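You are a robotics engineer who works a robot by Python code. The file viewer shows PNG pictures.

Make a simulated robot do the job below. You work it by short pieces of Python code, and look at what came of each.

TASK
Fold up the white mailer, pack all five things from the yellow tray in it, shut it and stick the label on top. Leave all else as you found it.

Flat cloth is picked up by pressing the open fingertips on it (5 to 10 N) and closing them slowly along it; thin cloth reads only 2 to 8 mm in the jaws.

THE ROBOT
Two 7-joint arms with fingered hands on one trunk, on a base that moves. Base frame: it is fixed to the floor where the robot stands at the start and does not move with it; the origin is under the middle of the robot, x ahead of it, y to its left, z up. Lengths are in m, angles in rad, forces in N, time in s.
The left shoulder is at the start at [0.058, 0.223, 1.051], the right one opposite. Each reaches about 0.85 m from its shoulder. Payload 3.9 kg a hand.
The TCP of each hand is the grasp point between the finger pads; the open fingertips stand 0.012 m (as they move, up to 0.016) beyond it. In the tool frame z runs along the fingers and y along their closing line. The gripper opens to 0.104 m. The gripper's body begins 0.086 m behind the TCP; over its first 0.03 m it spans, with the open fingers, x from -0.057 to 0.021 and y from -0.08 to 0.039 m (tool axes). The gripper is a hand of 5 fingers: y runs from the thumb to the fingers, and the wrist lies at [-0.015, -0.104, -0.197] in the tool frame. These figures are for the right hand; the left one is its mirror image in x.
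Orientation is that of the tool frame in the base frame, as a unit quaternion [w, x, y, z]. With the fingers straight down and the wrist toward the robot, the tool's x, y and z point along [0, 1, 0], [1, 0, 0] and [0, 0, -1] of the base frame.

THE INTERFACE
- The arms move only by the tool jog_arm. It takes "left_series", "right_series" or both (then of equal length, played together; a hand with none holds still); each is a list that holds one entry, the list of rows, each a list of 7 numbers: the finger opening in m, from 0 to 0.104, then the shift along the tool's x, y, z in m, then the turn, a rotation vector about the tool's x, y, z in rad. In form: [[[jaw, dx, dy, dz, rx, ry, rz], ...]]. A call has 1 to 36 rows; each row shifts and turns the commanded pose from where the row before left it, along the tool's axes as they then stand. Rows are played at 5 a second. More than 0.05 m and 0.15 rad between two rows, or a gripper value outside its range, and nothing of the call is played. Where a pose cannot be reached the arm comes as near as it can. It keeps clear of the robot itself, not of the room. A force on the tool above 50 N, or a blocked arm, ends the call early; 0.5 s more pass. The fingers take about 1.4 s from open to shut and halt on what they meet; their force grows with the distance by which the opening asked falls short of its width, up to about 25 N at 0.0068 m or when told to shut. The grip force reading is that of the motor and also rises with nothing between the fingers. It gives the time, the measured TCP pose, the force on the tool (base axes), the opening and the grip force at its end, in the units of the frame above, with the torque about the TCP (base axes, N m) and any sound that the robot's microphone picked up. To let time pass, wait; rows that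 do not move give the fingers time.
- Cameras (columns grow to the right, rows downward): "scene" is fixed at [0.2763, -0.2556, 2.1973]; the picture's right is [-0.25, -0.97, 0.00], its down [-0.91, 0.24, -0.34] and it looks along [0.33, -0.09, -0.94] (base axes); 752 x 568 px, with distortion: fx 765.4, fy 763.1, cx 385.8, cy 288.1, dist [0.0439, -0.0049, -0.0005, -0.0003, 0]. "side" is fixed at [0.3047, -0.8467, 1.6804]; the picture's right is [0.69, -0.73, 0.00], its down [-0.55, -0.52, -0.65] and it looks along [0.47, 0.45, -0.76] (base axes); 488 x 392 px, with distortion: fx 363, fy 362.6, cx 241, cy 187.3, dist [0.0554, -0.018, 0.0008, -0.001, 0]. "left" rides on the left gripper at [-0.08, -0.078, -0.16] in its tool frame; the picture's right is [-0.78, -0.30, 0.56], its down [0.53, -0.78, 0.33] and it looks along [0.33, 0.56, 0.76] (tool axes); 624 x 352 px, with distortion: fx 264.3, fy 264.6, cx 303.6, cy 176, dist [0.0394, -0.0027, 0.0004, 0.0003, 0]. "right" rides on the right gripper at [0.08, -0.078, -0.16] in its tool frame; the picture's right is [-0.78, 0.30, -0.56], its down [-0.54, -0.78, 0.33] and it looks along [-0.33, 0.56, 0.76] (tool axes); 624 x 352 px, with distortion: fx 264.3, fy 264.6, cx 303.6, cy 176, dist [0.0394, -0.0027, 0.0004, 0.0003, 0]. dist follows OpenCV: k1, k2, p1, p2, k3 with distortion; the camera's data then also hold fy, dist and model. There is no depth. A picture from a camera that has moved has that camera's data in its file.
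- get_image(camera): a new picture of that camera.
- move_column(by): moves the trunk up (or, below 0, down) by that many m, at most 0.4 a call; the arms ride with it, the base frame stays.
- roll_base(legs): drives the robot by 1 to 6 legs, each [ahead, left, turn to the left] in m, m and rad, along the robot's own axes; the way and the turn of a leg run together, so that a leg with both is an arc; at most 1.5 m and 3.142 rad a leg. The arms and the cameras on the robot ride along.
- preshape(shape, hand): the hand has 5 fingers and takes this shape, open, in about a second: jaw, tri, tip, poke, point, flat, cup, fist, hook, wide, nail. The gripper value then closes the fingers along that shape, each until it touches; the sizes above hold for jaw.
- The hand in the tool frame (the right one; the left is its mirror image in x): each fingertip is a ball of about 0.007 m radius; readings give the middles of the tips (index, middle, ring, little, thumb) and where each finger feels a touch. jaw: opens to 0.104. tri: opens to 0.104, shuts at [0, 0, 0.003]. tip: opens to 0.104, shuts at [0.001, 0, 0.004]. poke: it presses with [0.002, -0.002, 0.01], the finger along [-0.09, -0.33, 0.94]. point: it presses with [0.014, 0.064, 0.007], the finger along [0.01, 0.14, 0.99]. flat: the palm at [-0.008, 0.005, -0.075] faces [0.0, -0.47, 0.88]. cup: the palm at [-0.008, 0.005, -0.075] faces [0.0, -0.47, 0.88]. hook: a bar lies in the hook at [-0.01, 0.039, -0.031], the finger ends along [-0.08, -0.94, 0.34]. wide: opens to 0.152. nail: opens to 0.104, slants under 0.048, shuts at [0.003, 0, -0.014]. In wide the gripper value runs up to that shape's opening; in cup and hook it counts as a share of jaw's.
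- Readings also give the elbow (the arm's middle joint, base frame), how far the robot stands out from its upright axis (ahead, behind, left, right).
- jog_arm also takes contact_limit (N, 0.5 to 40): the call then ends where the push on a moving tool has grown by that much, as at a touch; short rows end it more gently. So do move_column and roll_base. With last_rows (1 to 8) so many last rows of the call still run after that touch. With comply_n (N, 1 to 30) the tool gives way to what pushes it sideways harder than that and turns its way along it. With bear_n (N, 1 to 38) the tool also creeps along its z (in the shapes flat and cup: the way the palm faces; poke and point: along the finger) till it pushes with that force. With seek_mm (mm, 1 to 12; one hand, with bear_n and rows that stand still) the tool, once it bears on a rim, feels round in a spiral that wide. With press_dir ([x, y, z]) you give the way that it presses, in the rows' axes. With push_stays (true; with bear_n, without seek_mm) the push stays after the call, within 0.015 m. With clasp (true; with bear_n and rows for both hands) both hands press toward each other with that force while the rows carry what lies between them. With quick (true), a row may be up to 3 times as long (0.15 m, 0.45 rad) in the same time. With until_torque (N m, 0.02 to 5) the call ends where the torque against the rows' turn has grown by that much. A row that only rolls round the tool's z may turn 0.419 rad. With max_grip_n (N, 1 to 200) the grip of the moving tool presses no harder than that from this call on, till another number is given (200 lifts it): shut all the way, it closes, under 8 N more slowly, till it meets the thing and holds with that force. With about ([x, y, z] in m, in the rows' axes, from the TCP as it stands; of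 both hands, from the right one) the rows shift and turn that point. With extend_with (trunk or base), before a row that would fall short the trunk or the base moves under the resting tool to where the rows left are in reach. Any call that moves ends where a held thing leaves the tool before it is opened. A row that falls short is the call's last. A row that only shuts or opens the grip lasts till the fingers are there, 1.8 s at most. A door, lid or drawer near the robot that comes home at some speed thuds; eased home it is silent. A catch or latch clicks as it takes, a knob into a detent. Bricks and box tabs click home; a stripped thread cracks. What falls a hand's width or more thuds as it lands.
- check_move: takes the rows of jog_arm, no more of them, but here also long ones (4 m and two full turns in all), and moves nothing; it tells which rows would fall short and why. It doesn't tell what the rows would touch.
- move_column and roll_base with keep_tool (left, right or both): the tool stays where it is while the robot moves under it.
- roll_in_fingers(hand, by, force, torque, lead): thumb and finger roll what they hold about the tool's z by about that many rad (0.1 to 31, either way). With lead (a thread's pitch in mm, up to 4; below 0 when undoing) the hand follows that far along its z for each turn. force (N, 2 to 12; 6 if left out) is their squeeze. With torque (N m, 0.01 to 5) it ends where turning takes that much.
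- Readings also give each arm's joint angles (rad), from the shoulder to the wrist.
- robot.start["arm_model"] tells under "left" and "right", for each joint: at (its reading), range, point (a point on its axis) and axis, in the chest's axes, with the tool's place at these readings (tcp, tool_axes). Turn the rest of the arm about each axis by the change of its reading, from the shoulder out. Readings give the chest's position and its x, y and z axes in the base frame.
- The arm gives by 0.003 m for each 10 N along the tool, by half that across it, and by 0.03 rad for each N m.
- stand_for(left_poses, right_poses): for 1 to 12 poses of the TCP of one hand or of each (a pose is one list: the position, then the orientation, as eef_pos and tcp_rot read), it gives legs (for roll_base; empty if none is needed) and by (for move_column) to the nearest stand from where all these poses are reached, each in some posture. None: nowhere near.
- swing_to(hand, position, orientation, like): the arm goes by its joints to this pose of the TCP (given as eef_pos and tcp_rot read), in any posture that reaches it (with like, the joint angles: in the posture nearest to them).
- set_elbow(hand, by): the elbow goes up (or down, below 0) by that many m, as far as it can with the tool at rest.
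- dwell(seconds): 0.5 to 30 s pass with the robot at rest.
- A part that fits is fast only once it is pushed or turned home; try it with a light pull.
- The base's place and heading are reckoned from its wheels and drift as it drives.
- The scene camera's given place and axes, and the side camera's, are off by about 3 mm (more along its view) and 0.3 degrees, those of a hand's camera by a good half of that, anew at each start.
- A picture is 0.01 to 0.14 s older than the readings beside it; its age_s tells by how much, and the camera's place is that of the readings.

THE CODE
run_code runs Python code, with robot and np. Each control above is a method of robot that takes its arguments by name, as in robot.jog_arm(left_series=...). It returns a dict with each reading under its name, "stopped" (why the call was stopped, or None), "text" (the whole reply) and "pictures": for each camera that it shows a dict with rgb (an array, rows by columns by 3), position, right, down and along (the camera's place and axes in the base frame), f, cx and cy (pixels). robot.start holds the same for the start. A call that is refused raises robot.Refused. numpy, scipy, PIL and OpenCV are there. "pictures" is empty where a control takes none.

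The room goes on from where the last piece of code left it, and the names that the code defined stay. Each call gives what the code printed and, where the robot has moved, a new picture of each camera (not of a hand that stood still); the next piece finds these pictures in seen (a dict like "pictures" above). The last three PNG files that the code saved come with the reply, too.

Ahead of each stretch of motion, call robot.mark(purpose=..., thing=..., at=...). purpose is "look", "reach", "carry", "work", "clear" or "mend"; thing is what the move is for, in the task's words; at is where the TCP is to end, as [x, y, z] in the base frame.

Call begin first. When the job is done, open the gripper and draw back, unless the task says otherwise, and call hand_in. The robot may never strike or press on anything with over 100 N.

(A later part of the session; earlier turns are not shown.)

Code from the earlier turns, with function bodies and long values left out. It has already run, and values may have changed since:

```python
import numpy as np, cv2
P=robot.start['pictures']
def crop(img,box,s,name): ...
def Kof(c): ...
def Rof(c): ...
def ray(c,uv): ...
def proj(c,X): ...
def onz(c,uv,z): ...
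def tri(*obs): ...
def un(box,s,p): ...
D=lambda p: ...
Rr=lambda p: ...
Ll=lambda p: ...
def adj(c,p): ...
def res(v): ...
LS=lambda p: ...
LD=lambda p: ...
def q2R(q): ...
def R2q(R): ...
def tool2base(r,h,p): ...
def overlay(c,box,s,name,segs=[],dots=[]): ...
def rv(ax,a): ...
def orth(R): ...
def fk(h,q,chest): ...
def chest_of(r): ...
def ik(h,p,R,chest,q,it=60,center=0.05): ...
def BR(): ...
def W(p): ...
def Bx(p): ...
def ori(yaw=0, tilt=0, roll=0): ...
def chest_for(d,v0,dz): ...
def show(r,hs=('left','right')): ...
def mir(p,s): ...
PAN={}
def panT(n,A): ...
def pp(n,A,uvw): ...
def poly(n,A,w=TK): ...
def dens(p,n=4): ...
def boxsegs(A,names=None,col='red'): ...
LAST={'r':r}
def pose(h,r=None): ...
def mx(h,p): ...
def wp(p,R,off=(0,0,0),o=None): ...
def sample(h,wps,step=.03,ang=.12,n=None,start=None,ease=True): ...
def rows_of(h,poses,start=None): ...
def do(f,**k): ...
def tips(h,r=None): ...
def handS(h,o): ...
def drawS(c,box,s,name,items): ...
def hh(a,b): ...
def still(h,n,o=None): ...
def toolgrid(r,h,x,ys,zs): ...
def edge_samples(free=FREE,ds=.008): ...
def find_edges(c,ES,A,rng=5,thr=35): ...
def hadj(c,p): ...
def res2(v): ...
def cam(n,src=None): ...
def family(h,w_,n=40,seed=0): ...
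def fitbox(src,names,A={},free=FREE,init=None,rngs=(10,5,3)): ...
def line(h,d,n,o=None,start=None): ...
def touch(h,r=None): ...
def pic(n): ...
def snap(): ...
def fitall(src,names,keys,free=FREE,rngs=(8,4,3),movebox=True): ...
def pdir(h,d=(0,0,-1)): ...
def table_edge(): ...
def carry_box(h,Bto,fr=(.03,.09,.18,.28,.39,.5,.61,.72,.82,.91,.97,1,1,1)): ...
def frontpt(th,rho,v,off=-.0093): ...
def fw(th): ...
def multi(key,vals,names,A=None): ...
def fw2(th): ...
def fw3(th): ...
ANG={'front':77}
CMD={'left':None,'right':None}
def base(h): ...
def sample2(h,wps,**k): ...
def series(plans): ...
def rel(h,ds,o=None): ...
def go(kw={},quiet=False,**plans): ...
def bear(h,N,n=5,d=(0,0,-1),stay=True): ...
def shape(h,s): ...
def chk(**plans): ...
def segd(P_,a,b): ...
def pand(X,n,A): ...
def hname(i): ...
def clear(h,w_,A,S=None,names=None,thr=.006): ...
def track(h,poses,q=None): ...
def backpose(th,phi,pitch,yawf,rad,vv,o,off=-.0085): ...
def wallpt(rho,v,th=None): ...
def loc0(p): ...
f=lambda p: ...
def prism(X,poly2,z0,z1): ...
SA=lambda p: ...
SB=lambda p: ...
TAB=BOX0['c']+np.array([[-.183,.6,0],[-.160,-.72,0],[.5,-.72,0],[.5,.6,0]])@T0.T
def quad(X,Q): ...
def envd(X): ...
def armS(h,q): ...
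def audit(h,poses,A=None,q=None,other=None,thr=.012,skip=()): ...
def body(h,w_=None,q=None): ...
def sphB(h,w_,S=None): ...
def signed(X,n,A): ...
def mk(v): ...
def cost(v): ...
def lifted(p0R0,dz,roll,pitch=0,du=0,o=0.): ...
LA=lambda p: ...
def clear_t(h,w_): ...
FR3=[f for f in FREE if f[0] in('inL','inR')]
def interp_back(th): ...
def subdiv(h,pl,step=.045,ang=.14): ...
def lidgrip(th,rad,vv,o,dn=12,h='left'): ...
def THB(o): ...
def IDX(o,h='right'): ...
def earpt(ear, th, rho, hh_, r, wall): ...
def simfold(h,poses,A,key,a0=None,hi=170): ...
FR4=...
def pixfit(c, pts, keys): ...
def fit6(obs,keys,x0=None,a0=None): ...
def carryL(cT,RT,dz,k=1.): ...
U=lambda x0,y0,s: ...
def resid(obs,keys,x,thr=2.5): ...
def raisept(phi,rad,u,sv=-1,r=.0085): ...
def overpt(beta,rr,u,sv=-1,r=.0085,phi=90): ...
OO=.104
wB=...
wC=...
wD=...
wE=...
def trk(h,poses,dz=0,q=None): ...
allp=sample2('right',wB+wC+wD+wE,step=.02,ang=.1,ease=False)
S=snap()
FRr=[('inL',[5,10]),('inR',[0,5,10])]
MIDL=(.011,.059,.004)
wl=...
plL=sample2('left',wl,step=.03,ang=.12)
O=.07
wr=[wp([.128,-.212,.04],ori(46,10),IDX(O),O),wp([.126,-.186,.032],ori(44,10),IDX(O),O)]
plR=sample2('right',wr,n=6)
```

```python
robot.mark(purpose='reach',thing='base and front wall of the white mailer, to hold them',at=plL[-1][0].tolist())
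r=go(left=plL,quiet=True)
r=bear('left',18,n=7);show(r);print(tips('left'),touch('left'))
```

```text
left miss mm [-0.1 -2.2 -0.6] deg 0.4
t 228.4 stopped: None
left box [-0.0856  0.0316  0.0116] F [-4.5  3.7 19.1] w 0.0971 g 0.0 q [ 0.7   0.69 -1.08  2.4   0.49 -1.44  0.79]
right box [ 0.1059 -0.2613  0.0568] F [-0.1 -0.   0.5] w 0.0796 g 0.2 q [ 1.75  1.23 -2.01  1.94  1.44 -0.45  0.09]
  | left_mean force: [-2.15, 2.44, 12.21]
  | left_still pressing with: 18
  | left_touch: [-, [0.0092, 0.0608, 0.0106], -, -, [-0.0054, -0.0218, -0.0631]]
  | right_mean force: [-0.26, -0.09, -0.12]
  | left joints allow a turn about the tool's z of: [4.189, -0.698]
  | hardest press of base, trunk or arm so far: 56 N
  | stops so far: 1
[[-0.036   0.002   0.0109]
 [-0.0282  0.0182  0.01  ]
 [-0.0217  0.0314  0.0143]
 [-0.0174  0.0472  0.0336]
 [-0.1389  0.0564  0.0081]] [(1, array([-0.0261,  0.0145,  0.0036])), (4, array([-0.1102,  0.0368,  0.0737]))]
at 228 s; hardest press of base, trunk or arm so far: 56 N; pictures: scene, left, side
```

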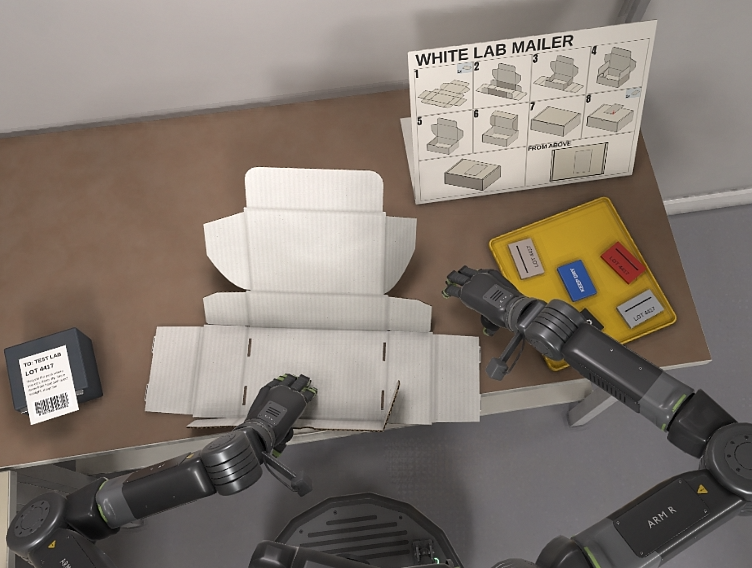

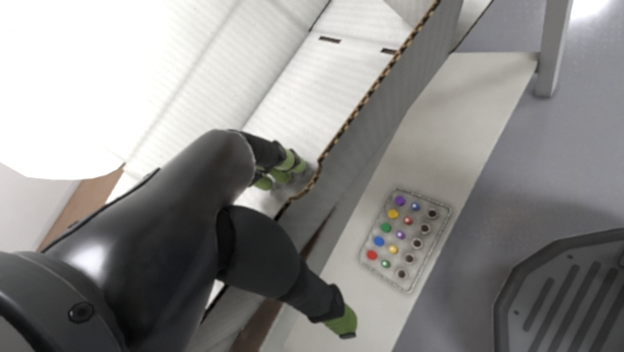

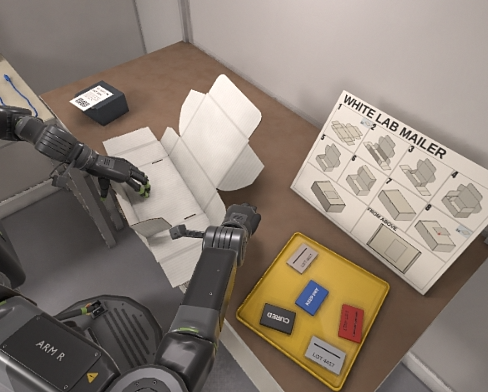

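```python
S=snap();fitbox(S,['scene','side'],ANG,free=FR3,rngs=(5,3))
ANG.update(front=71)
CMD['right']=None
wr=[wp([.136,-.208,.042],ori(46,10),IDX(O),O),wp([.134,-.186,.033],ori(44,10),IDX(O),O),wp([.112,-.185,.032],ori(44,10),IDX(O),O)]
for th,yaw,hh_,wall in[(8,44,.028,78),(35,43,.027,78),(62,42,.026,72)]:
    wr.append(wp(earpt('earBR',th,.062,hh_,.007,wall),ori(yaw,10),IDX(O),O))
plR=sample2('right',wr,step=.014,ang=.1)
for wall in(54,66,78):
    A=dict(ANG);A['back']=wall
    fine=subdiv('right',plR,.004,.03);sm=simfold('right',fine,A,'earBR')
    print(wall,[(int(a),w) for a,w,_ in sm[::5]],sm[-1][:2])
    tr=audit('right',fine[::3],[s[2] for s in sm[::3]],other=body('left'))
print(len(plR))
if chk(right=plR):
    robot.mark(purpose='work',thing='back right ear of the white mailer',at=plR[-1][0].tolist())
    r=go(dict(contact_limit=6),right=plR)
    print(tips('right'),touch('right'))
```

```text
fit [ 0.6186 -0.2271 -0.2869] [41, 24] med 0.2089519468348328 vs start [-0.0908 -0.0315 -0.001 ] -9.43918291463792
54 [(3, ''), (3, ''), (3, ''), (3, ''), (19, 'i2'), (37, 'i3'), (45, 'i3'), (53, 'i3'), (59, 'i2'), (69, 'i2')] (np.float64(71.33055898630012), 'i2')
right ik err 0.000 margin 0.22 elbow z 0.20..0.30 {'earBR': '0mm row13 i3', 'inR': '4mm row10 thumb0', 'table': '6mm row10 thumb0'}
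66 [(3, ''), (3, ''), (3, ''), (3, ''), (6, 'i2'), (25, 'i3'), (37, 'i3'), (48, 'i3'), (59, 'i3'), (70, 'i3')] (np.float64(72.33055898630012), 'i3')
right ik err 0.000 margin 0.22 elbow z 0.20..0.30 {'inR': '4mm row10 thumb0', 'table': '6mm row10 thumb0', 'earBR': '0mm row13 i3'}
78 [(3, ''), (3, ''), (3, ''), (3, ''), (3, ''), (11, 'i3'), (26, 'i3'), (39, 'i3'), (52, 'i3'), (65, 'i2')] (np.float64(67.33055898630012), 'i2')
right ik err 0.000 margin 0.22 elbow z 0.20..0.30 {'inR': '4mm row10 thumb0', 'table': '6mm row10 thumb0', 'earBR': '0mm row9 i3'}
14
every row is in reach
right miss mm [1.1 1.  1.3] deg 0.3
t 240.4 stopped: None
left box [-0.0861  0.0307  0.0114] F [-5.9  3.8 18.7] w 0.0976 g 0.2 q [ 0.7   0.69 -1.08  2.4   0.49 -1.45  0.79]
right box [ 0.0168 -0.1906  0.0389] F [ 0.4 -0.8  0.1] w 0.0709 g 0.1 q [ 1.55  1.18 -1.88  2.3   0.66 -0.7   0.94]
  | left_still pressing with: 18
  | left_touch: [-, [0.0087, 0.0622, 0.0113], -, -, -]
  | right_touch: [[0.016, 0.0488, -0.0312], -, -, -, -]
  | right joints allow a turn about the tool's z of: [2.094, -0.349]
  | hardest press of base, trunk or arm so far: 56 N
  | stops so far: 1
[[ 0.0427 -0.1571  0.0431]
 [ 0.0545 -0.171   0.0419]
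 [ 0.0666 -0.1831  0.046 ]
 [ 0.0771 -0.1928  0.0593]
 [-0.0144 -0.2191  0.0274]] [(0, array([ 0.0377, -0.1499,  0.0779]))]
at 240 s; hardest press of base, trunk or arm so far: 56 N; pictures: scene, right, side
```

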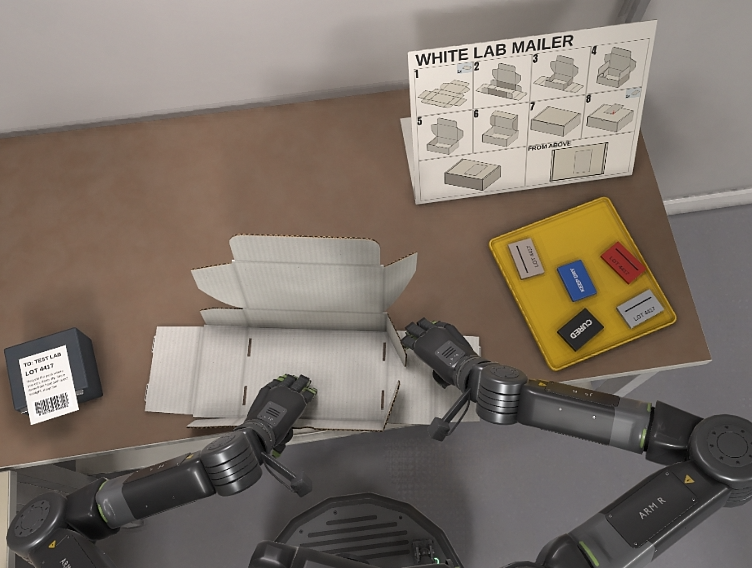

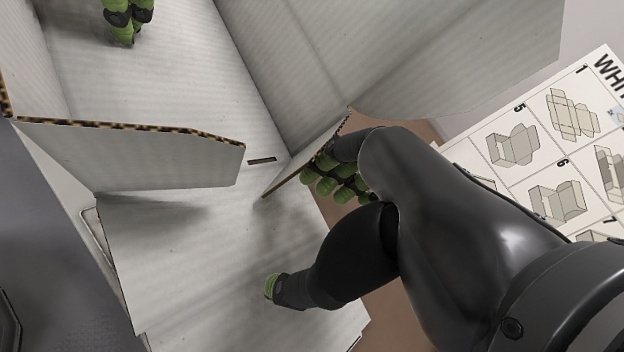

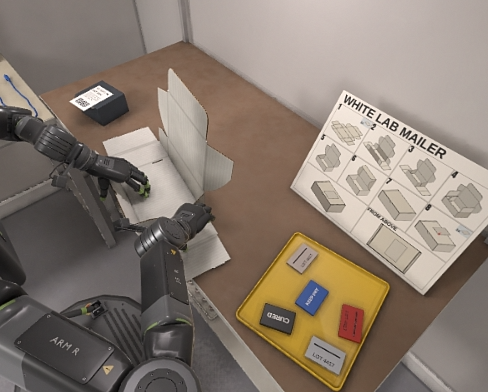

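```python
S=snap()
ANG.update(back=80,earBR=63,lid=0,tuck=-3)
FR6=[('tuck',[0,3,6]),('earBL',[1,2,3]),('dustL',[2,3,4,5]),('dustR',[2,3,4,5])]
fitall(S,['scene','side'],['back','lid','tuck','dustL','dustR'],free=FR6,movebox=False,rngs=(10,6,3))
overlay(cam('right',S),(0,0,624,352),1.8,'c.png',boxsegs(ANG,['front','earFR','earBR','outR','dustR','back']))
wr=[]
for th,yaw,hh_,wall,o in[(82,41,.024,72,.066),(105,39,.02,66,.06),(125,36,.018,63,.055),(140,33,.017,61,.05),(149,31,.017,60,.05)]:
    wr.append(wp(earpt('earBR',th,.062,hh_,.007,wall),ori(yaw,10),IDX(o),o))
plR=sample2('right',wr,step=.012,ang=.1)
for wall in(55,62,70):
    A=dict(ANG);A['back']=wall;A['earBR']=60
    fine=subdiv('right',plR,.004,.03);sm=simfold('right',fine,A,'earBR');sf=simfold('right',fine,A,'earFR')
    print(wall,[(int(a),w) for a,w,_ in sm[::5]],sm[-1][:2],sf[-1][:2])
    tr=audit('right',fine[::3],[s[2] for s in sm[::3]],other=body('left'))
print(len(plR));chk(right=plR)
```

```text
fit [ 0.6186 -0.2271 -0.2869] {'back': np.float64(82.7), 'lid': np.float64(-1.4), 'tuck': np.float64(-1.2), 'dustL': np.float64(1.5), 'dustR': np.float64(-41.9)} [87, 91] med 0.24 vs start [-0.0908 -0.0315 -0.001 ] -9.4
55 [(74, 'i2'), (81, 'i2'), (92, 'i1'), (105, 'i0'), (118, 'i0'), (131, 'i0'), (143, 'i0')] (149, 'i0') (96, '')
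right ik err 0.000 margin 0.18 elbow z 0.15..0.28 {'earBR': '0mm row10 i0', 'earFR': '-7mm row7 thumb2'}
62 [(73, 'i2'), (82, 'i2'), (93, 'i2'), (105, 'i0'), (119, 'i0'), (132, 'i0'), (145, 'i0')] (151, 'i0') (96, '')
right ik err 0.000 margin 0.18 elbow z 0.15..0.28 {'earBR': '0mm row0 i3', 'earFR': '-7mm row7 thumb2'}
70 [(73, 'i3'), (82, 'i3'), (93, 'i3'), (106, 'i2'), (120, 'i0'), (134, 'i0'), (147, 'i0')] (155, 'm0') (96, '')
right ik err 0.000 margin 0.18 elbow z 0.15..0.28 {'earBR': '0mm row9 i0', 'earFR': '-7mm row7 thumb2', 'back': '11mm row11 l0'}
12
every row is in reach
at 245 s; hardest press of base, trunk or arm so far: 56 N; pictures: scene, side, c.png
```

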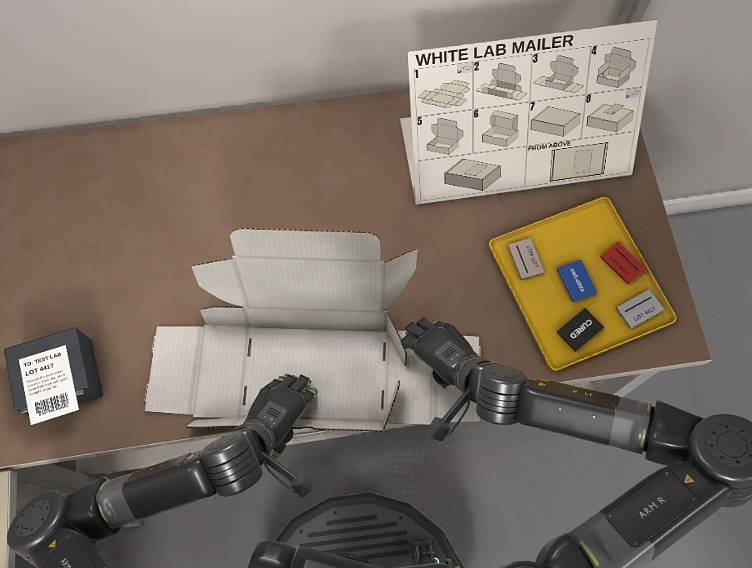

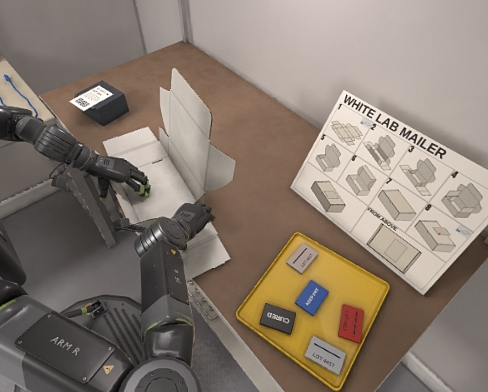

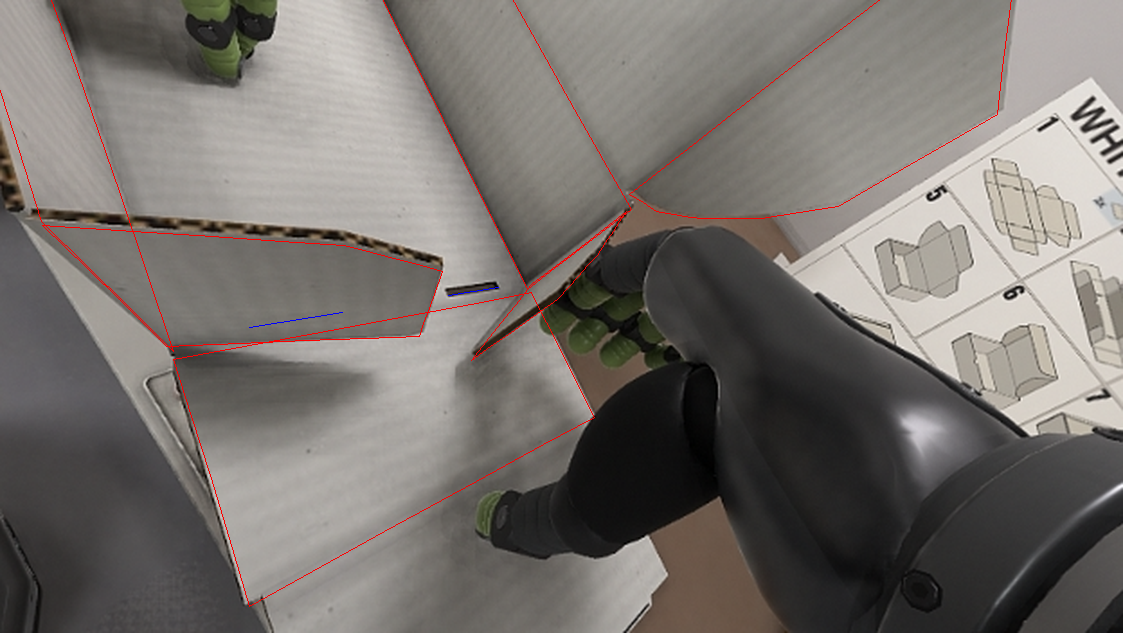

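```python
r=go(right=plR+[plR[-1]]*2)
print(tips('right'),touch('right'))
S=snap()
ANG.update(back=62,earBR=148)
fitall(S,['scene','side'],['back','lid','tuck','dustL','dustR'],free=FR6,movebox=False,rngs=(10,6,3))
overlay(cam('right',S),(0,0,624,352),1.8,'c.png',boxsegs(ANG,['front','earFR','outR','dustR','back'])+multi('earBR',[130,140,150],['earBR']))
overlay(cam('scene',S),(130,150,510,450),3,'a.png',boxsegs(ANG,list(PAN)))
```

```text
right miss mm [-1.7 -0.  -0.7] deg 0.3
t 249.9 stopped: None
left box [-0.0859  0.0307  0.012 ] F [-4.2  3.2 18.6] w 0.0977 g 0.1 q [ 0.7   0.69 -1.08  2.41  0.49 -1.45  0.79]
right box [ 0.0314 -0.0954  0.0325] F [ 2.2 -0.7  1.7] w 0.0507 g 0.1 q [ 1.44  0.79 -1.76  2.22  0.48 -1.09  1.35]
  | left_mean force: [-3.73, 3.86, 18.71]
  | left_still pressing with: 18
  | left_touch: [-, [0.0104, 0.0617, 0.0129], -, -, -]
  | right_mean force: [1.53, -1.22, 2.43]
  | right_touch: [-, [-0.0094, 0.0514, -0.0023], -, -, [0.0053, -0.0482, -0.0157]]
  | right joints allow a turn about the tool's z of: [1.745, -0.698]
  | hardest press of base, trunk or arm so far: 56 N
  | stops so far: 1
[[ 0.0553 -0.0735  0.0346]
 [ 0.0641 -0.087   0.0342]
 [ 0.0732 -0.1015  0.0388]
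 [ 0.0808 -0.115   0.0501]
 [ 0.003  -0.1107  0.0235]] [(1, array([ 0.0793, -0.0775,  0.0437])), (4, array([-0.0142, -0.1169,  0.0396]))]
fit [ 0.6186 -0.2271 -0.2869] {'back': np.float64(50.1), 'lid': np.float64(-0.1), 'tuck': np.float64(-2.4), 'dustL': np.float64(1.8), 'dustR': np.float64(-39.6)} [142, 146] med 0.13 vs start [-0.0908 -0.0315 -0.001 ] -9.4
at 250 s; hardest press of base, trunk or arm so far: 56 N; pictures: scene, right, side, c.png, a.png
```

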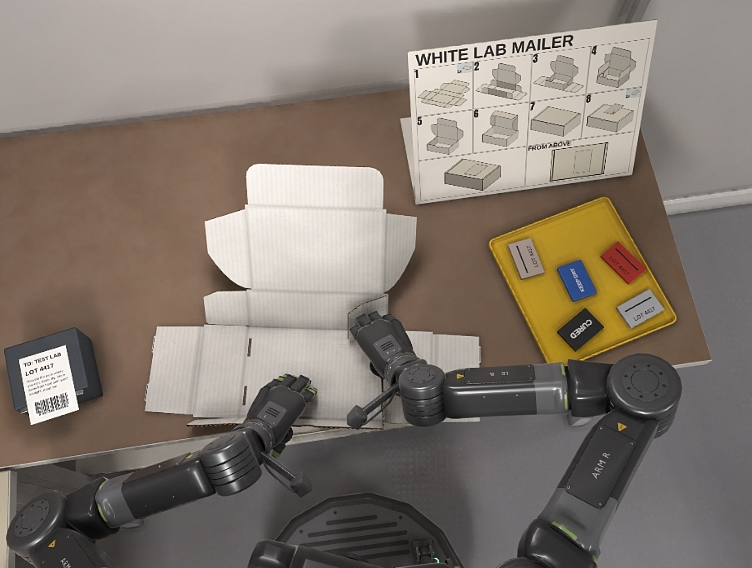

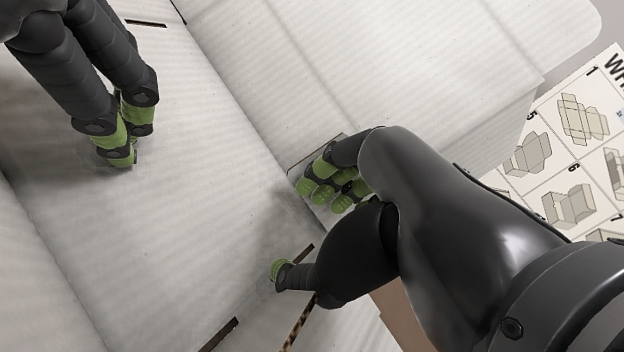

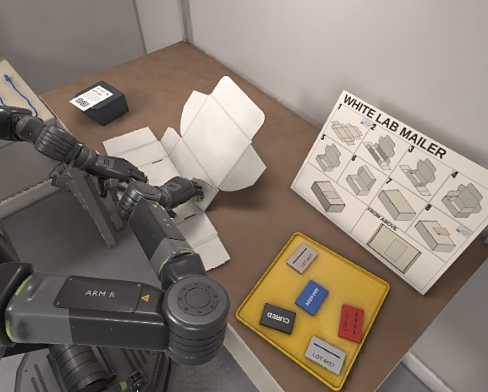

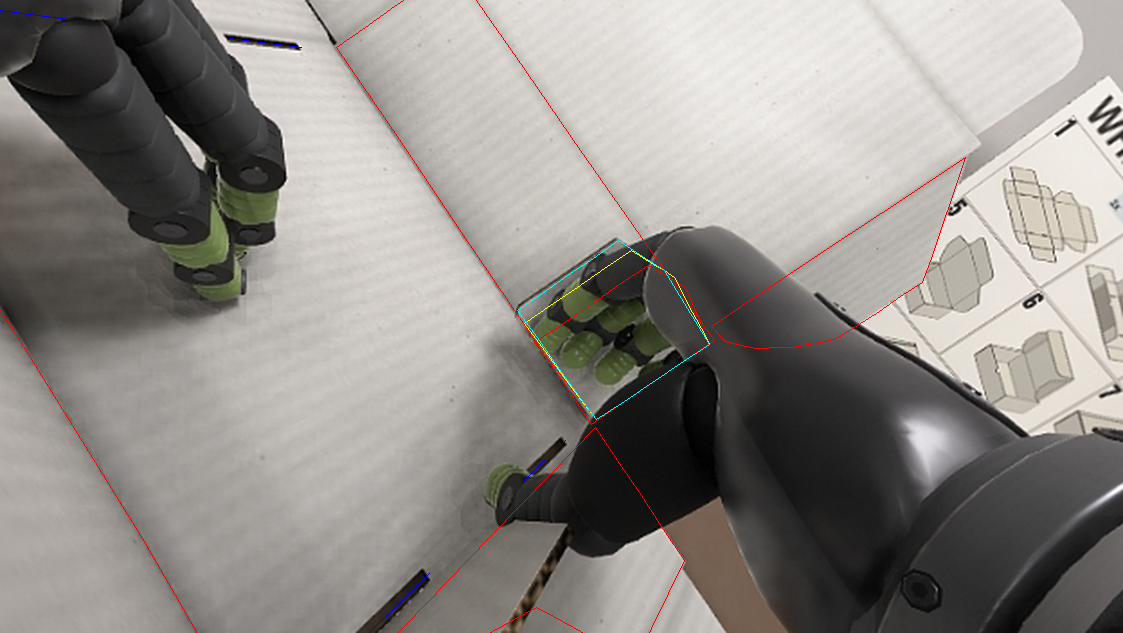

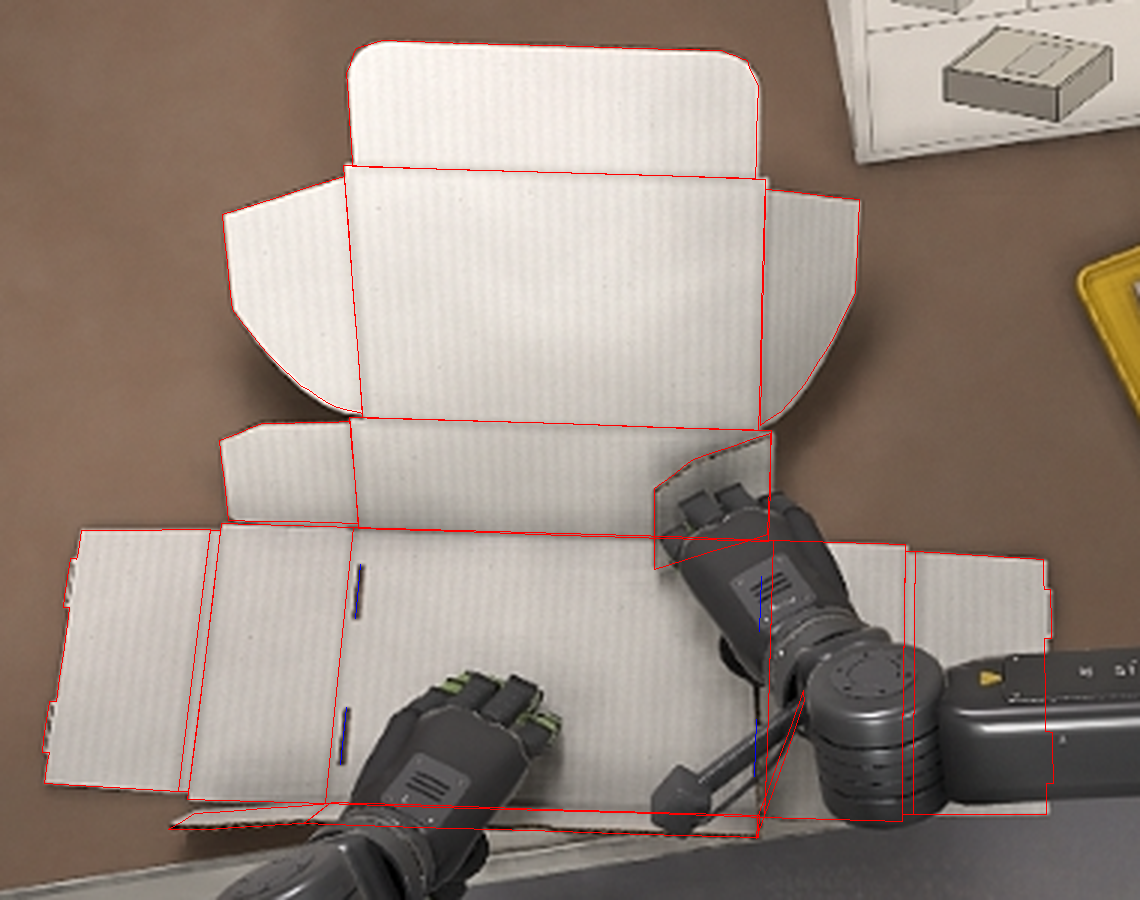

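```python
crop(S['left']['rgb'],(250,0,624,352),2.6,'a.png')
crop(P['side']['rgb'] if isinstance(P['side'],dict) else P['side'],(120,200,330,392),4.5,'b.png')
crop(P['scene']['rgb'] if isinstance(P['scene'],dict) else P['scene'],(250,340,700,480),2.6,'c.png')
```

```text
at 250 s; hardest press of base, trunk or arm so far: 56 N; pictures: a.png, b.png, c.png
```

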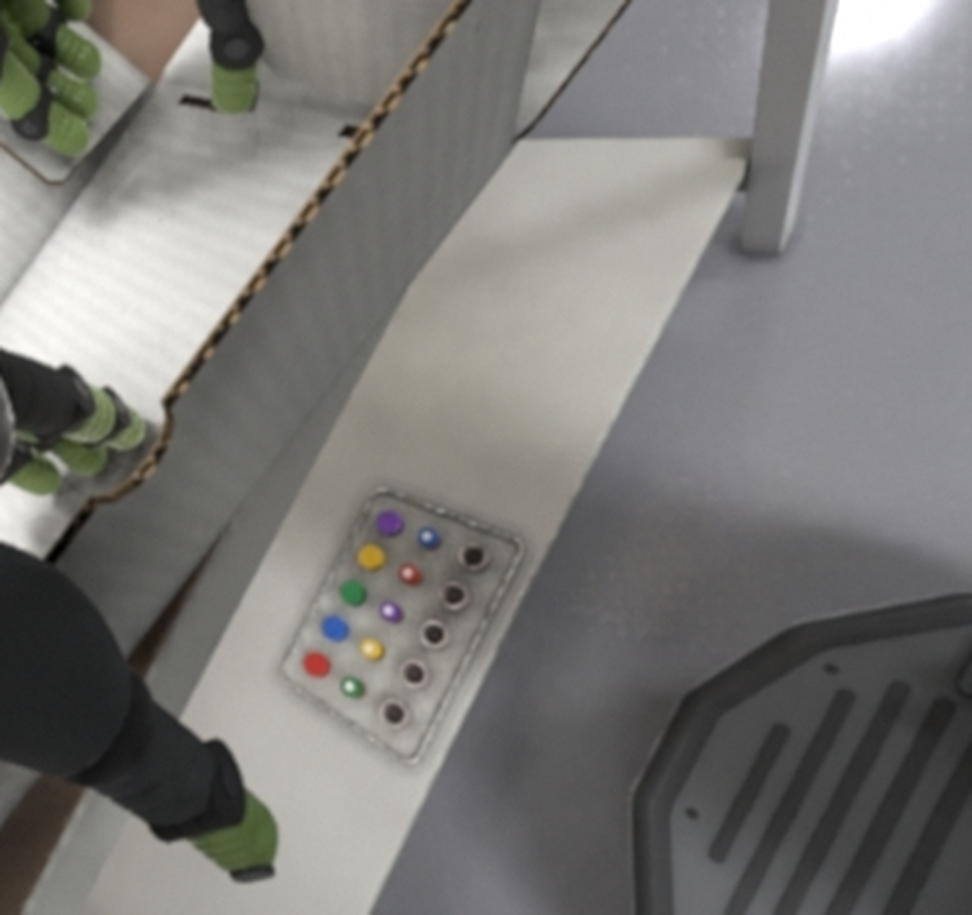

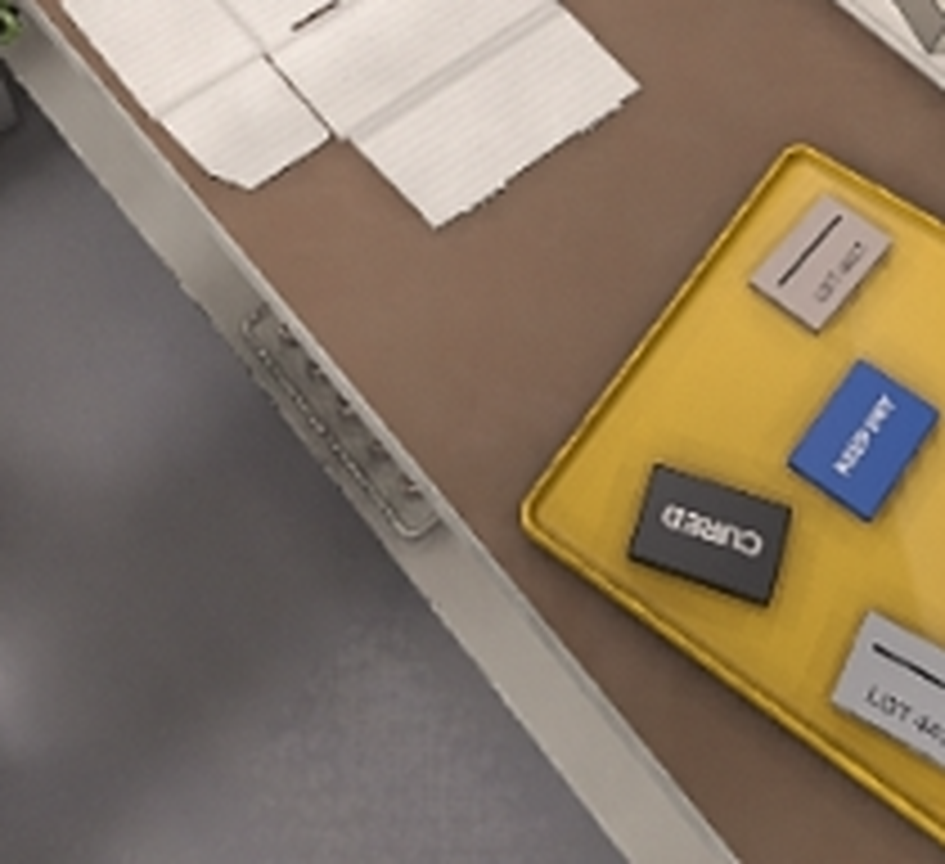

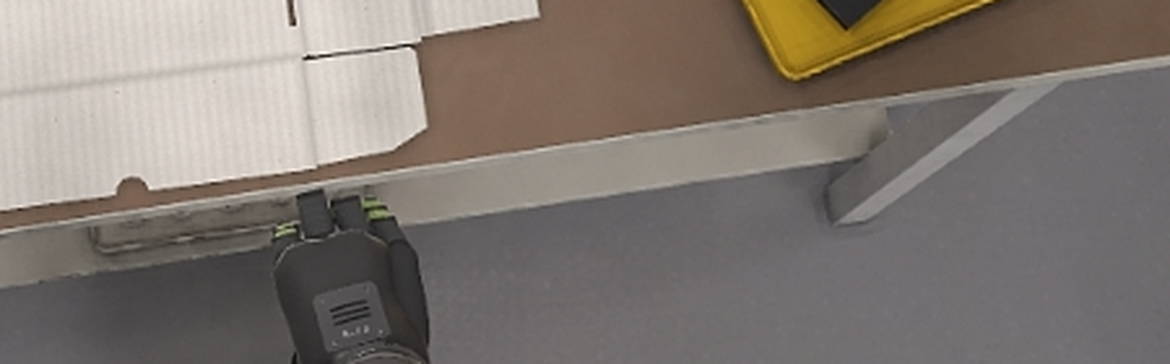

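```python
CMD['right']=None
ANG.update(back=53,earBR=85,earFR=72,front=73)
O=.06
wA=[wp([.046,-.086,.07],ori(35,10),IDX(.052),.052),wp([.035,-.115,.118],ori(45,13),IDX(.055),.055),wp([-.005,-.235,.105],ori(53,20,14),IDX(O),O),
    wp([-.06,-.322,.04],ori(54,24,30),IDX(O),O),wp([-.07,-.315,-.025],ori(54,24,32),IDX(O),O),wp([-.058,-.272,-.034],ori(54,24,32),IDX(O),O)]
plA=sample2('right',wA,step=.028,ang=.12)
fine=subdiv('right',plA,.006,.04)
tr=audit('right',fine[12:],ANG,other=body('left'));print(len(plA),np.round(tr[-1][0],2))
print(clear('right',plA[-1],ANG,thr=.02))
wC=[wp(raisept(f,rad,u),ori(y,t,ro),IDX(o),o) for f,rad,u,y,t,ro,o in[(0,.142,-.055,55,24,31,O),(20,.143,-.048,62,25,26,O),(45,.145,-.038,74,27,15,O),(68,.146,-.028,85,28,5,O),(88,.147,-.022,90,28,0,O)]]
fine=sample('right',wC,start=plA[-1],n=70,ease=False)
def simside(h,poses,A,s='R',a=0):
    A=dict(A);out=[]
    for w_ in poses:
        S_=handS(h,w_[2]);X=Bx(w_[0]+S_[:,:3]@w_[1].T);who=''
        while True:
            A['out'+s]=a;d=np.min([pand(X,n+s,A) for n in('out','in')],0)-S_[:,3]
            if d.min()>=0 or a>120: break
            who=hname(d.argmin());a+=.5
        out.append((a,who,dict(A)))
    return out
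sm=simside('right',fine,ANG);print([(a,w) for a,w,_ in sm[::5]],sm[-1][:2])
tr=audit('right',fine[::2],[s[2] for s in sm[::2]],q=tr[-1][0],other=body('left'))
for x_ in tr[::5]: print(np.round(x_[0],2),'%.2f'%x_[3],np.round(Bx(x_[4][3]),2))
chk(right=plA)
```

```text
right ik err 0.057 margin 0.00 elbow z 0.20..0.33 {'earBR': '-2mm row0 r0', 'table': '-23mm row75 l3', 'inR': '-8mm row75 i3'}
20 [-0.57  1.21 -0.    1.91  2.49 -0.65 -1.15]
['inR:i3 -8', 'table:thumb0 -71']
[(6.5, 'i3'), (13.0, 'i3'), (20.0, 'i3'), (26.0, 'i3'), (30.5, 'i3'), (35.0, 'i2'), (41.0, 'i2'), (46.5, 'i2'), (52.0, 'i2'), (57.0, 'i2'), (63.0, 'i1'), (69.0, 'i1'), (75.5, 'i1'), (82.5, 'i0')] (89.0, 'm0')
right ik err 0.000 margin 0.46 elbow z 0.08..0.16 {'table': '-23mm row0 l3', 'inR': '0mm row34 m0'}
[-0.56  1.05  0.12  1.92  2.23 -0.77 -0.95] 0.59 [-0.38 -0.59  0.16]
[-0.39  0.72  0.36  1.99  1.83 -1.19 -0.65] 0.52 [-0.4  -0.53  0.08]
[-0.29  0.75  0.38  2.02  1.84 -1.28 -0.62] 0.49 [-0.38 -0.53  0.08]
[-0.19  0.82  0.33  2.05  1.89 -1.3  -0.66] 0.47 [-0.35 -0.54  0.09]
[-0.06  0.89  0.23  2.06  1.92 -1.28 -0.7 ] 0.46 [-0.31 -0.55  0.11]
[ 0.12  0.93  0.07  2.05  1.95 -1.26 -0.75] 0.46 [-0.28 -0.55  0.12]
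[ 0.31  0.93 -0.1   2.05  1.93 -1.24 -0.77] 0.46 [-0.24 -0.54  0.12]
right hand would fall short: row 17, 18, 19, 20 (row 17: joint 3, 5 at its end (1 is at the shoulder); short by 0.018 m and 0.017 rad; another posture of the arm reaches the last pose; with extend_with the robot looks for a place from which the rows are in reach)
at 252 s; hardest press of base, trunk or arm so far: 56 N; pictures: scene, side
```

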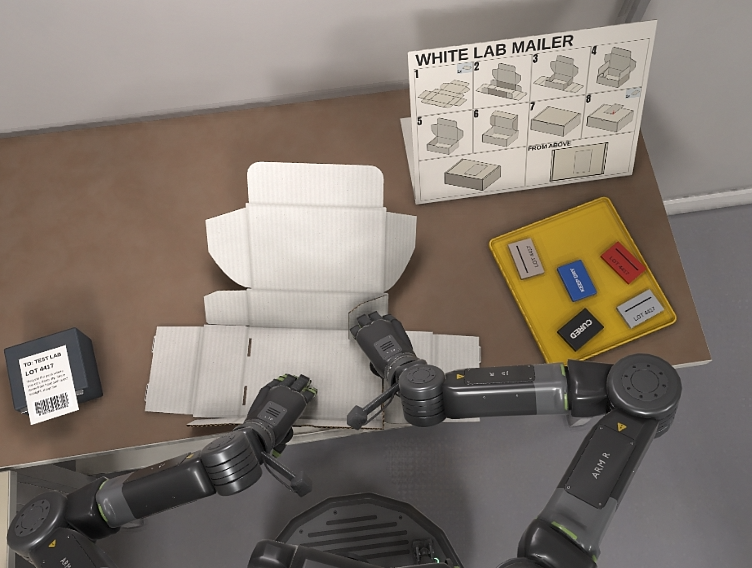

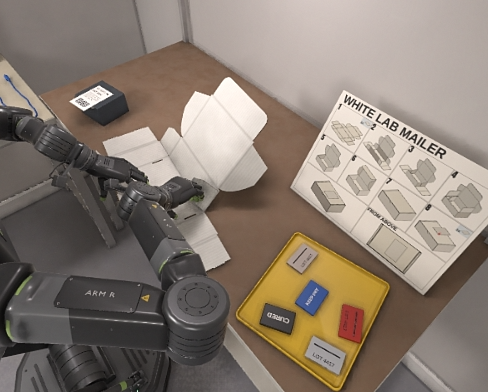

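```python
def MID(o,h='right'): return np.array([-.011*(1 if h=='right' else -1),o/2+.007,.004])
O=.1
wA1=[wp([.046,-.086,.07],ori(35,10),IDX(.052),.052),wp([.035,-.115,.118],ori(47,13),IDX(.055),.055),wp([-.005,-.23,.135],ori(62,26),MID(.07),.07),wp([-.07,-.31,.10],ori(72,36),MID(.09),.09)]
wA2=[wp([-.082,-.318,.03],ori(75,44),MID(O),O),wp([-.08,-.31,-.018],ori(75,45),MID(O),O),wp([-.072,-.27,-.028],ori(75,45),MID(O),O)]
plA1=sample2('right',wA1,step=.03,ang=.12);plA2=sample('right',wA2,start=plA1[-1],step=.025)
tr=audit('right',subdiv('right',plA1+plA2,.006,.04)[12:],ANG,other=body('left'));print(len(plA1),len(plA2),np.round(tr[-1][0],2))
fam=family('right',plA2[-1])
wC=[wp(raisept(f,rad,u),ori(y,t),MID(o),o) for f,rad,u,y,t,o in[(2,.143,-.07,76,45,O),(20,.143,-.052,79,42,O),(45,.145,-.03,84,36,.095),(68,.146,-.014,88,31,.09),(88,.147,-.006,90,28,.09)]]
fine=sample('right',wC,start=plA2[-1],n=70,ease=False)
sm=simside('right',fine,ANG);print([(a,w) for a,w,_ in sm[::5]],sm[-1][:2])
tr=audit('right',fine[::2],[s[2] for s in sm[::2]],q=tr[-1][0],other=body('left'))
for x_ in tr[::5]: print(np.round(x_[0],2),'%.2f'%x_[3],np.round(Bx(x_[4][3]),2))
chk(right=plA1+plA2)
```

```text
right ik err 0.081 margin 0.00 elbow z 0.06..0.33 {'earBR': '-2mm row0 r0', 'inR': '1mm row86 r2', 'table': '7mm row86 l0'}
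15 9 [ 2.73  2.57 -2.57  1.76  2.03 -1.43 -1.61]
[-0.12  0.09  0.79  1.73  1.63 -1.93 -1.5 ] m 0.08 [-0.38 -0.34 -0.02]
[-0.34  0.38  0.5   1.73  1.93 -1.54 -1.58] m 0.46 [-0.43 -0.44  0.02]
[-0.5   0.74  0.22  1.73  2.3  -1.19 -1.79] m 0.57 [-0.42 -0.53  0.09]
[ 1.04  1.42 -2.11  1.73 -2.7  -0.99 -2.81] m 0.16 [-0.25 -0.61  0.26]
[(1.5, 'm2'), (8.0, 'm2'), (14.0, 'm2'), (20.0, 'i2'), (26.0, 'i2'), (31.0, 'm2'), (37.5, 'i2'), (43.0, 'i2'), (48.5, 'i1'), (55.0, 'i1'), (61.5, 'i0'), (68.5, 'i0'), (75.0, 'i0'), (82.5, 'm0')] (88.5, 'm0')
right ik err 0.097 margin 0.00 elbow z 0.04..0.30 {'table': '7mm row2 l0', 'inR': '0mm row4 m2'}
[ 2.73  2.57 -2.57  1.77  2.03 -1.43 -1.6 ] 0.00 [-0.42 -0.5   0.06]
[ 2.76  2.57 -2.57  1.84  2.03 -1.45 -1.48] 0.00 [-0.42 -0.5   0.05]
[ 2.87  2.57 -2.57  1.89  1.97 -1.51 -1.33] 0.00 [-0.39 -0.49  0.05]
[ 2.97  2.57 -2.57  1.95  1.92 -1.56 -1.18] 0.00 [-0.36 -0.49  0.04]
[ 2.12  1.56 -2.56  1.98  2.86 -0.81 -1.87] 0.00 [-0.28 -0.62  0.3 ]
[ 1.    1.5  -1.28  2.01  2.73 -0.8  -1.59] 0.14 [-0.27 -0.61  0.29]
[ 0.57  1.33 -0.66  2.03  2.39 -0.88 -1.21] 0.48 [-0.25 -0.6   0.24]
right hand would fall short: row 19, 20, 21, 22, 23, 24 (row 19: joint 3, 5 at its end (1 is at the shoulder); short by 0.016 m and 0.035 rad; another posture of the arm reaches the last pose; with extend_with the robot looks for a place from which the rows are in reach)
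at 254 s; hardest press of base, trunk or arm so far: 56 N; pictures: scene, side
```

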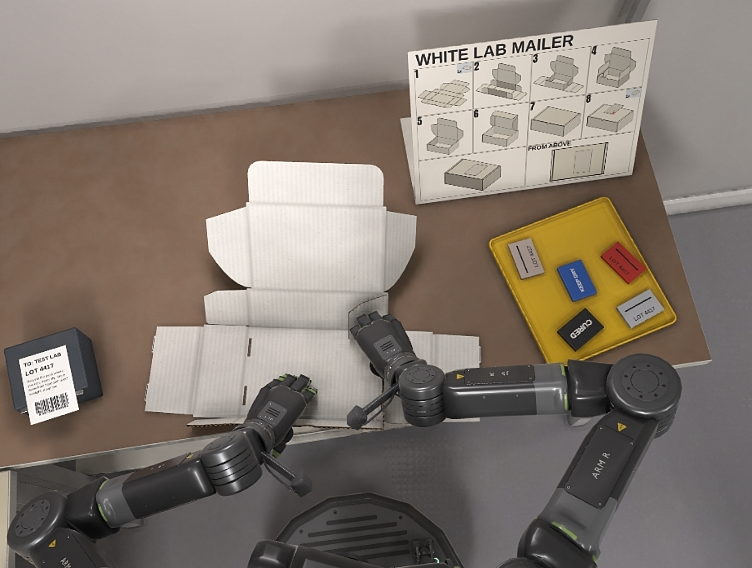

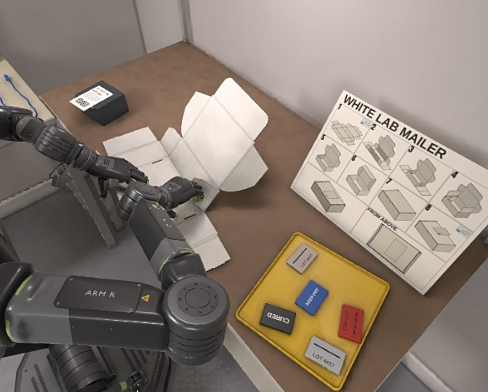

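```python
plA1=sample2('right',wA1[:3],step=.03,ang=.12)
fam=family('right',plA1[-1])
q0=[x_ for x_ in fam if Bx(x_[4][3])[2]>.1][0][0]
plA2=sample('right',wA1[3:]+wA2,start=plA1[-1],step=.028)
tr=audit('right',plA2+list(fine[::3]),None,q=q0,other=body('left'))
for x_ in tr[::4]: print(np.round(x_[0],2),'%.2f'%x_[3],np.round(Bx(x_[4][3]),2))
if chk(right=plA1):
    robot.mark(purpose='reach',thing='right side wall of the white mailer',at=plA2[-1][0].tolist())
    r=go(right=plA1);print(Bx(r['right_elbow']))
```

```text
[ 0.2   0.26  0.57  2.33  1.36 -1.85 -0.55] m 0.15 [-0.27 -0.38  0.  ]
[-0.06  0.7   0.42  2.33  1.55 -1.32 -0.49] m 0.19 [-0.33 -0.51  0.06]
[-0.24  0.97  0.39  2.33  1.66 -1.01 -0.5 ] m 0.19 [-0.34 -0.57  0.13]
[-0.33  1.08  0.41  2.33  1.72 -0.88 -0.52] m 0.19 [-0.34 -0.59  0.16]
[ 1.38  1.7  -1.59  2.33  2.16 -0.39 -0.83] m 0.19 [-0.33 -0.62  0.31]
[ 0.04  1.93 -0.47  2.33 -2.83 -0.24 -2.04] m 0.03 [-0.29 -0.6   0.41]
[ 2.09 -0.22  2.24  2.33 -1.33 -1.93 -2.92] m 0.08 [-0.08 -0.2   0.45]
right ik err 0.000 margin 0.20 elbow z 0.03..0.12 {'table': '6mm row14 l0'}
[-0.27  0.91  0.47  2.32  1.71 -1.08 -0.57] 0.20 [-0.35 -0.56  0.12]
[-0.41  0.61  0.76  2.11  2.   -1.47 -1.07] 0.41 [-0.42 -0.51  0.06]
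[-0.4   0.48  0.63  1.78  2.05 -1.59 -1.49] 0.41 [-0.43 -0.47  0.04]
[-0.37  0.42  0.46  1.73  1.97 -1.49 -1.6 ] 0.52 [-0.43 -0.45  0.03]
[-0.36  0.48  0.47  1.82  2.   -1.48 -1.49] 0.53 [-0.42 -0.47  0.04]
[-0.29  0.58  0.45  1.89  2.01 -1.46 -1.35] 0.55 [-0.39 -0.49  0.05]
[-0.19  0.7   0.38  1.95  2.01 -1.42 -1.19] 0.56 [-0.36 -0.52  0.06]
[-0.04  0.81  0.25  2.    2.   -1.36 -1.06] 0.52 [-0.31 -0.53  0.09]
[ 0.17  0.89  0.04  2.02  1.97 -1.3  -0.93] 0.49 [-0.27 -0.54  0.11]
[ 0.4   0.89 -0.19  2.04  1.91 -1.25 -0.81] 0.48 [-0.22 -0.53  0.12]
every row is in reach
right miss mm [ 0.5 -1.1  1.5] deg 0.2
t 258.9 stopped: None
left box [-0.0856  0.0304  0.0117] F [-4.2  4.3 17. ] w 0.0977 g 0.0 q [ 0.7   0.69 -1.08  2.4   0.49 -1.45  0.79]
right box [-0.0328 -0.2608  0.1217] F [ 0.3  0.3 -0.1] w 0.0695 g 0.1 q [ 1.71  1.72 -1.89  2.33  2.08 -0.43 -0.76]
  | left_still pressing with: 18
  | left_touch: [-, [0.0085, 0.0622, 0.0112], -, -, -]
  | right joints allow a turn about the tool's z of: [0.0, -3.316]
  | hardest press of base, trunk or arm so far: 56 N
  | stops so far: 1
[-0.3294 -0.6249  0.2993]
at 259 s; hardest press of base, trunk or arm so far: 56 N; pictures: scene, right, side
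```

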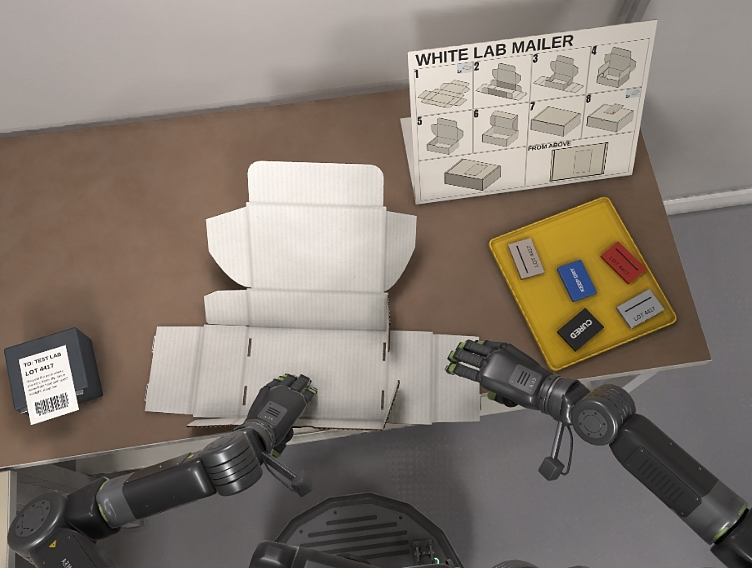

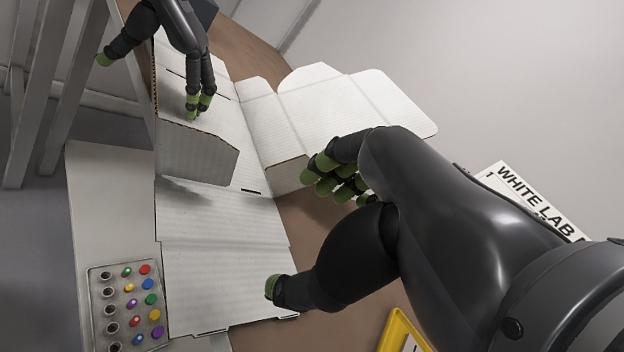

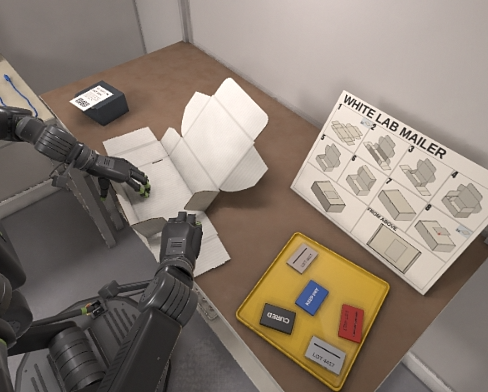

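```python
r=do('set_elbow',hand='right',by=-.16);show(r);print(Bx(r['right_elbow']))
S=snap()
ANG.update(back=48,earBR=88)
fitall(S,['scene','side'],['back','lid','tuck','dustL','dustR'],free=FR6,movebox=False,rngs=(6,3))
overlay(cam('right',S),(100,0,460,352),3,'c.png',boxsegs(ANG,['front','earFR','outR','inR','dustR','back','earBR'])+[(dens(TAB[:2]),'cyan')])
overlay(cam('scene',S),(130,150,510,450),3,'a.png',boxsegs(ANG,list(PAN))+[(dens(TAB[:2]),'cyan')])
```

```text
t 262.5 stopped: None
left box [-0.0857  0.0301  0.0119] F [-4.   2.8 18.7] w 0.0977 g 0.1 q [ 0.7   0.69 -1.08  2.4   0.49 -1.44  0.79]
right box [-0.0332 -0.2605  0.1219] F [-0.4 -0.5  0.5] w 0.0696 g 0.1 q [ 2.46  1.83 -2.54  2.33  1.87 -0.61 -0.6 ]
  | left_still pressing with: 18
  | left_touch: [-, [0.0088, 0.0613, 0.0116], -, -, -]
  | right hand out of reach, approached as far as the arm can: row 1
  | hardest press of base, trunk or arm so far: 56 N
  | stops so far: 1
[-0.3374 -0.6185  0.2432]
fit [ 0.6186 -0.2271 -0.2869] {'back': np.float64(47.5), 'lid': np.float64(-0.2), 'tuck': np.float64(-2.4), 'dustL': np.float64(1.8), 'dustR': np.float64(-39.3)} [151, 151] med 0.17 vs start [-0.0908 -0.0315 -0.001 ] -9.4
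at 263 s; hardest press of base, trunk or arm so far: 56 N; pictures: scene, side, c.png, a.png
```

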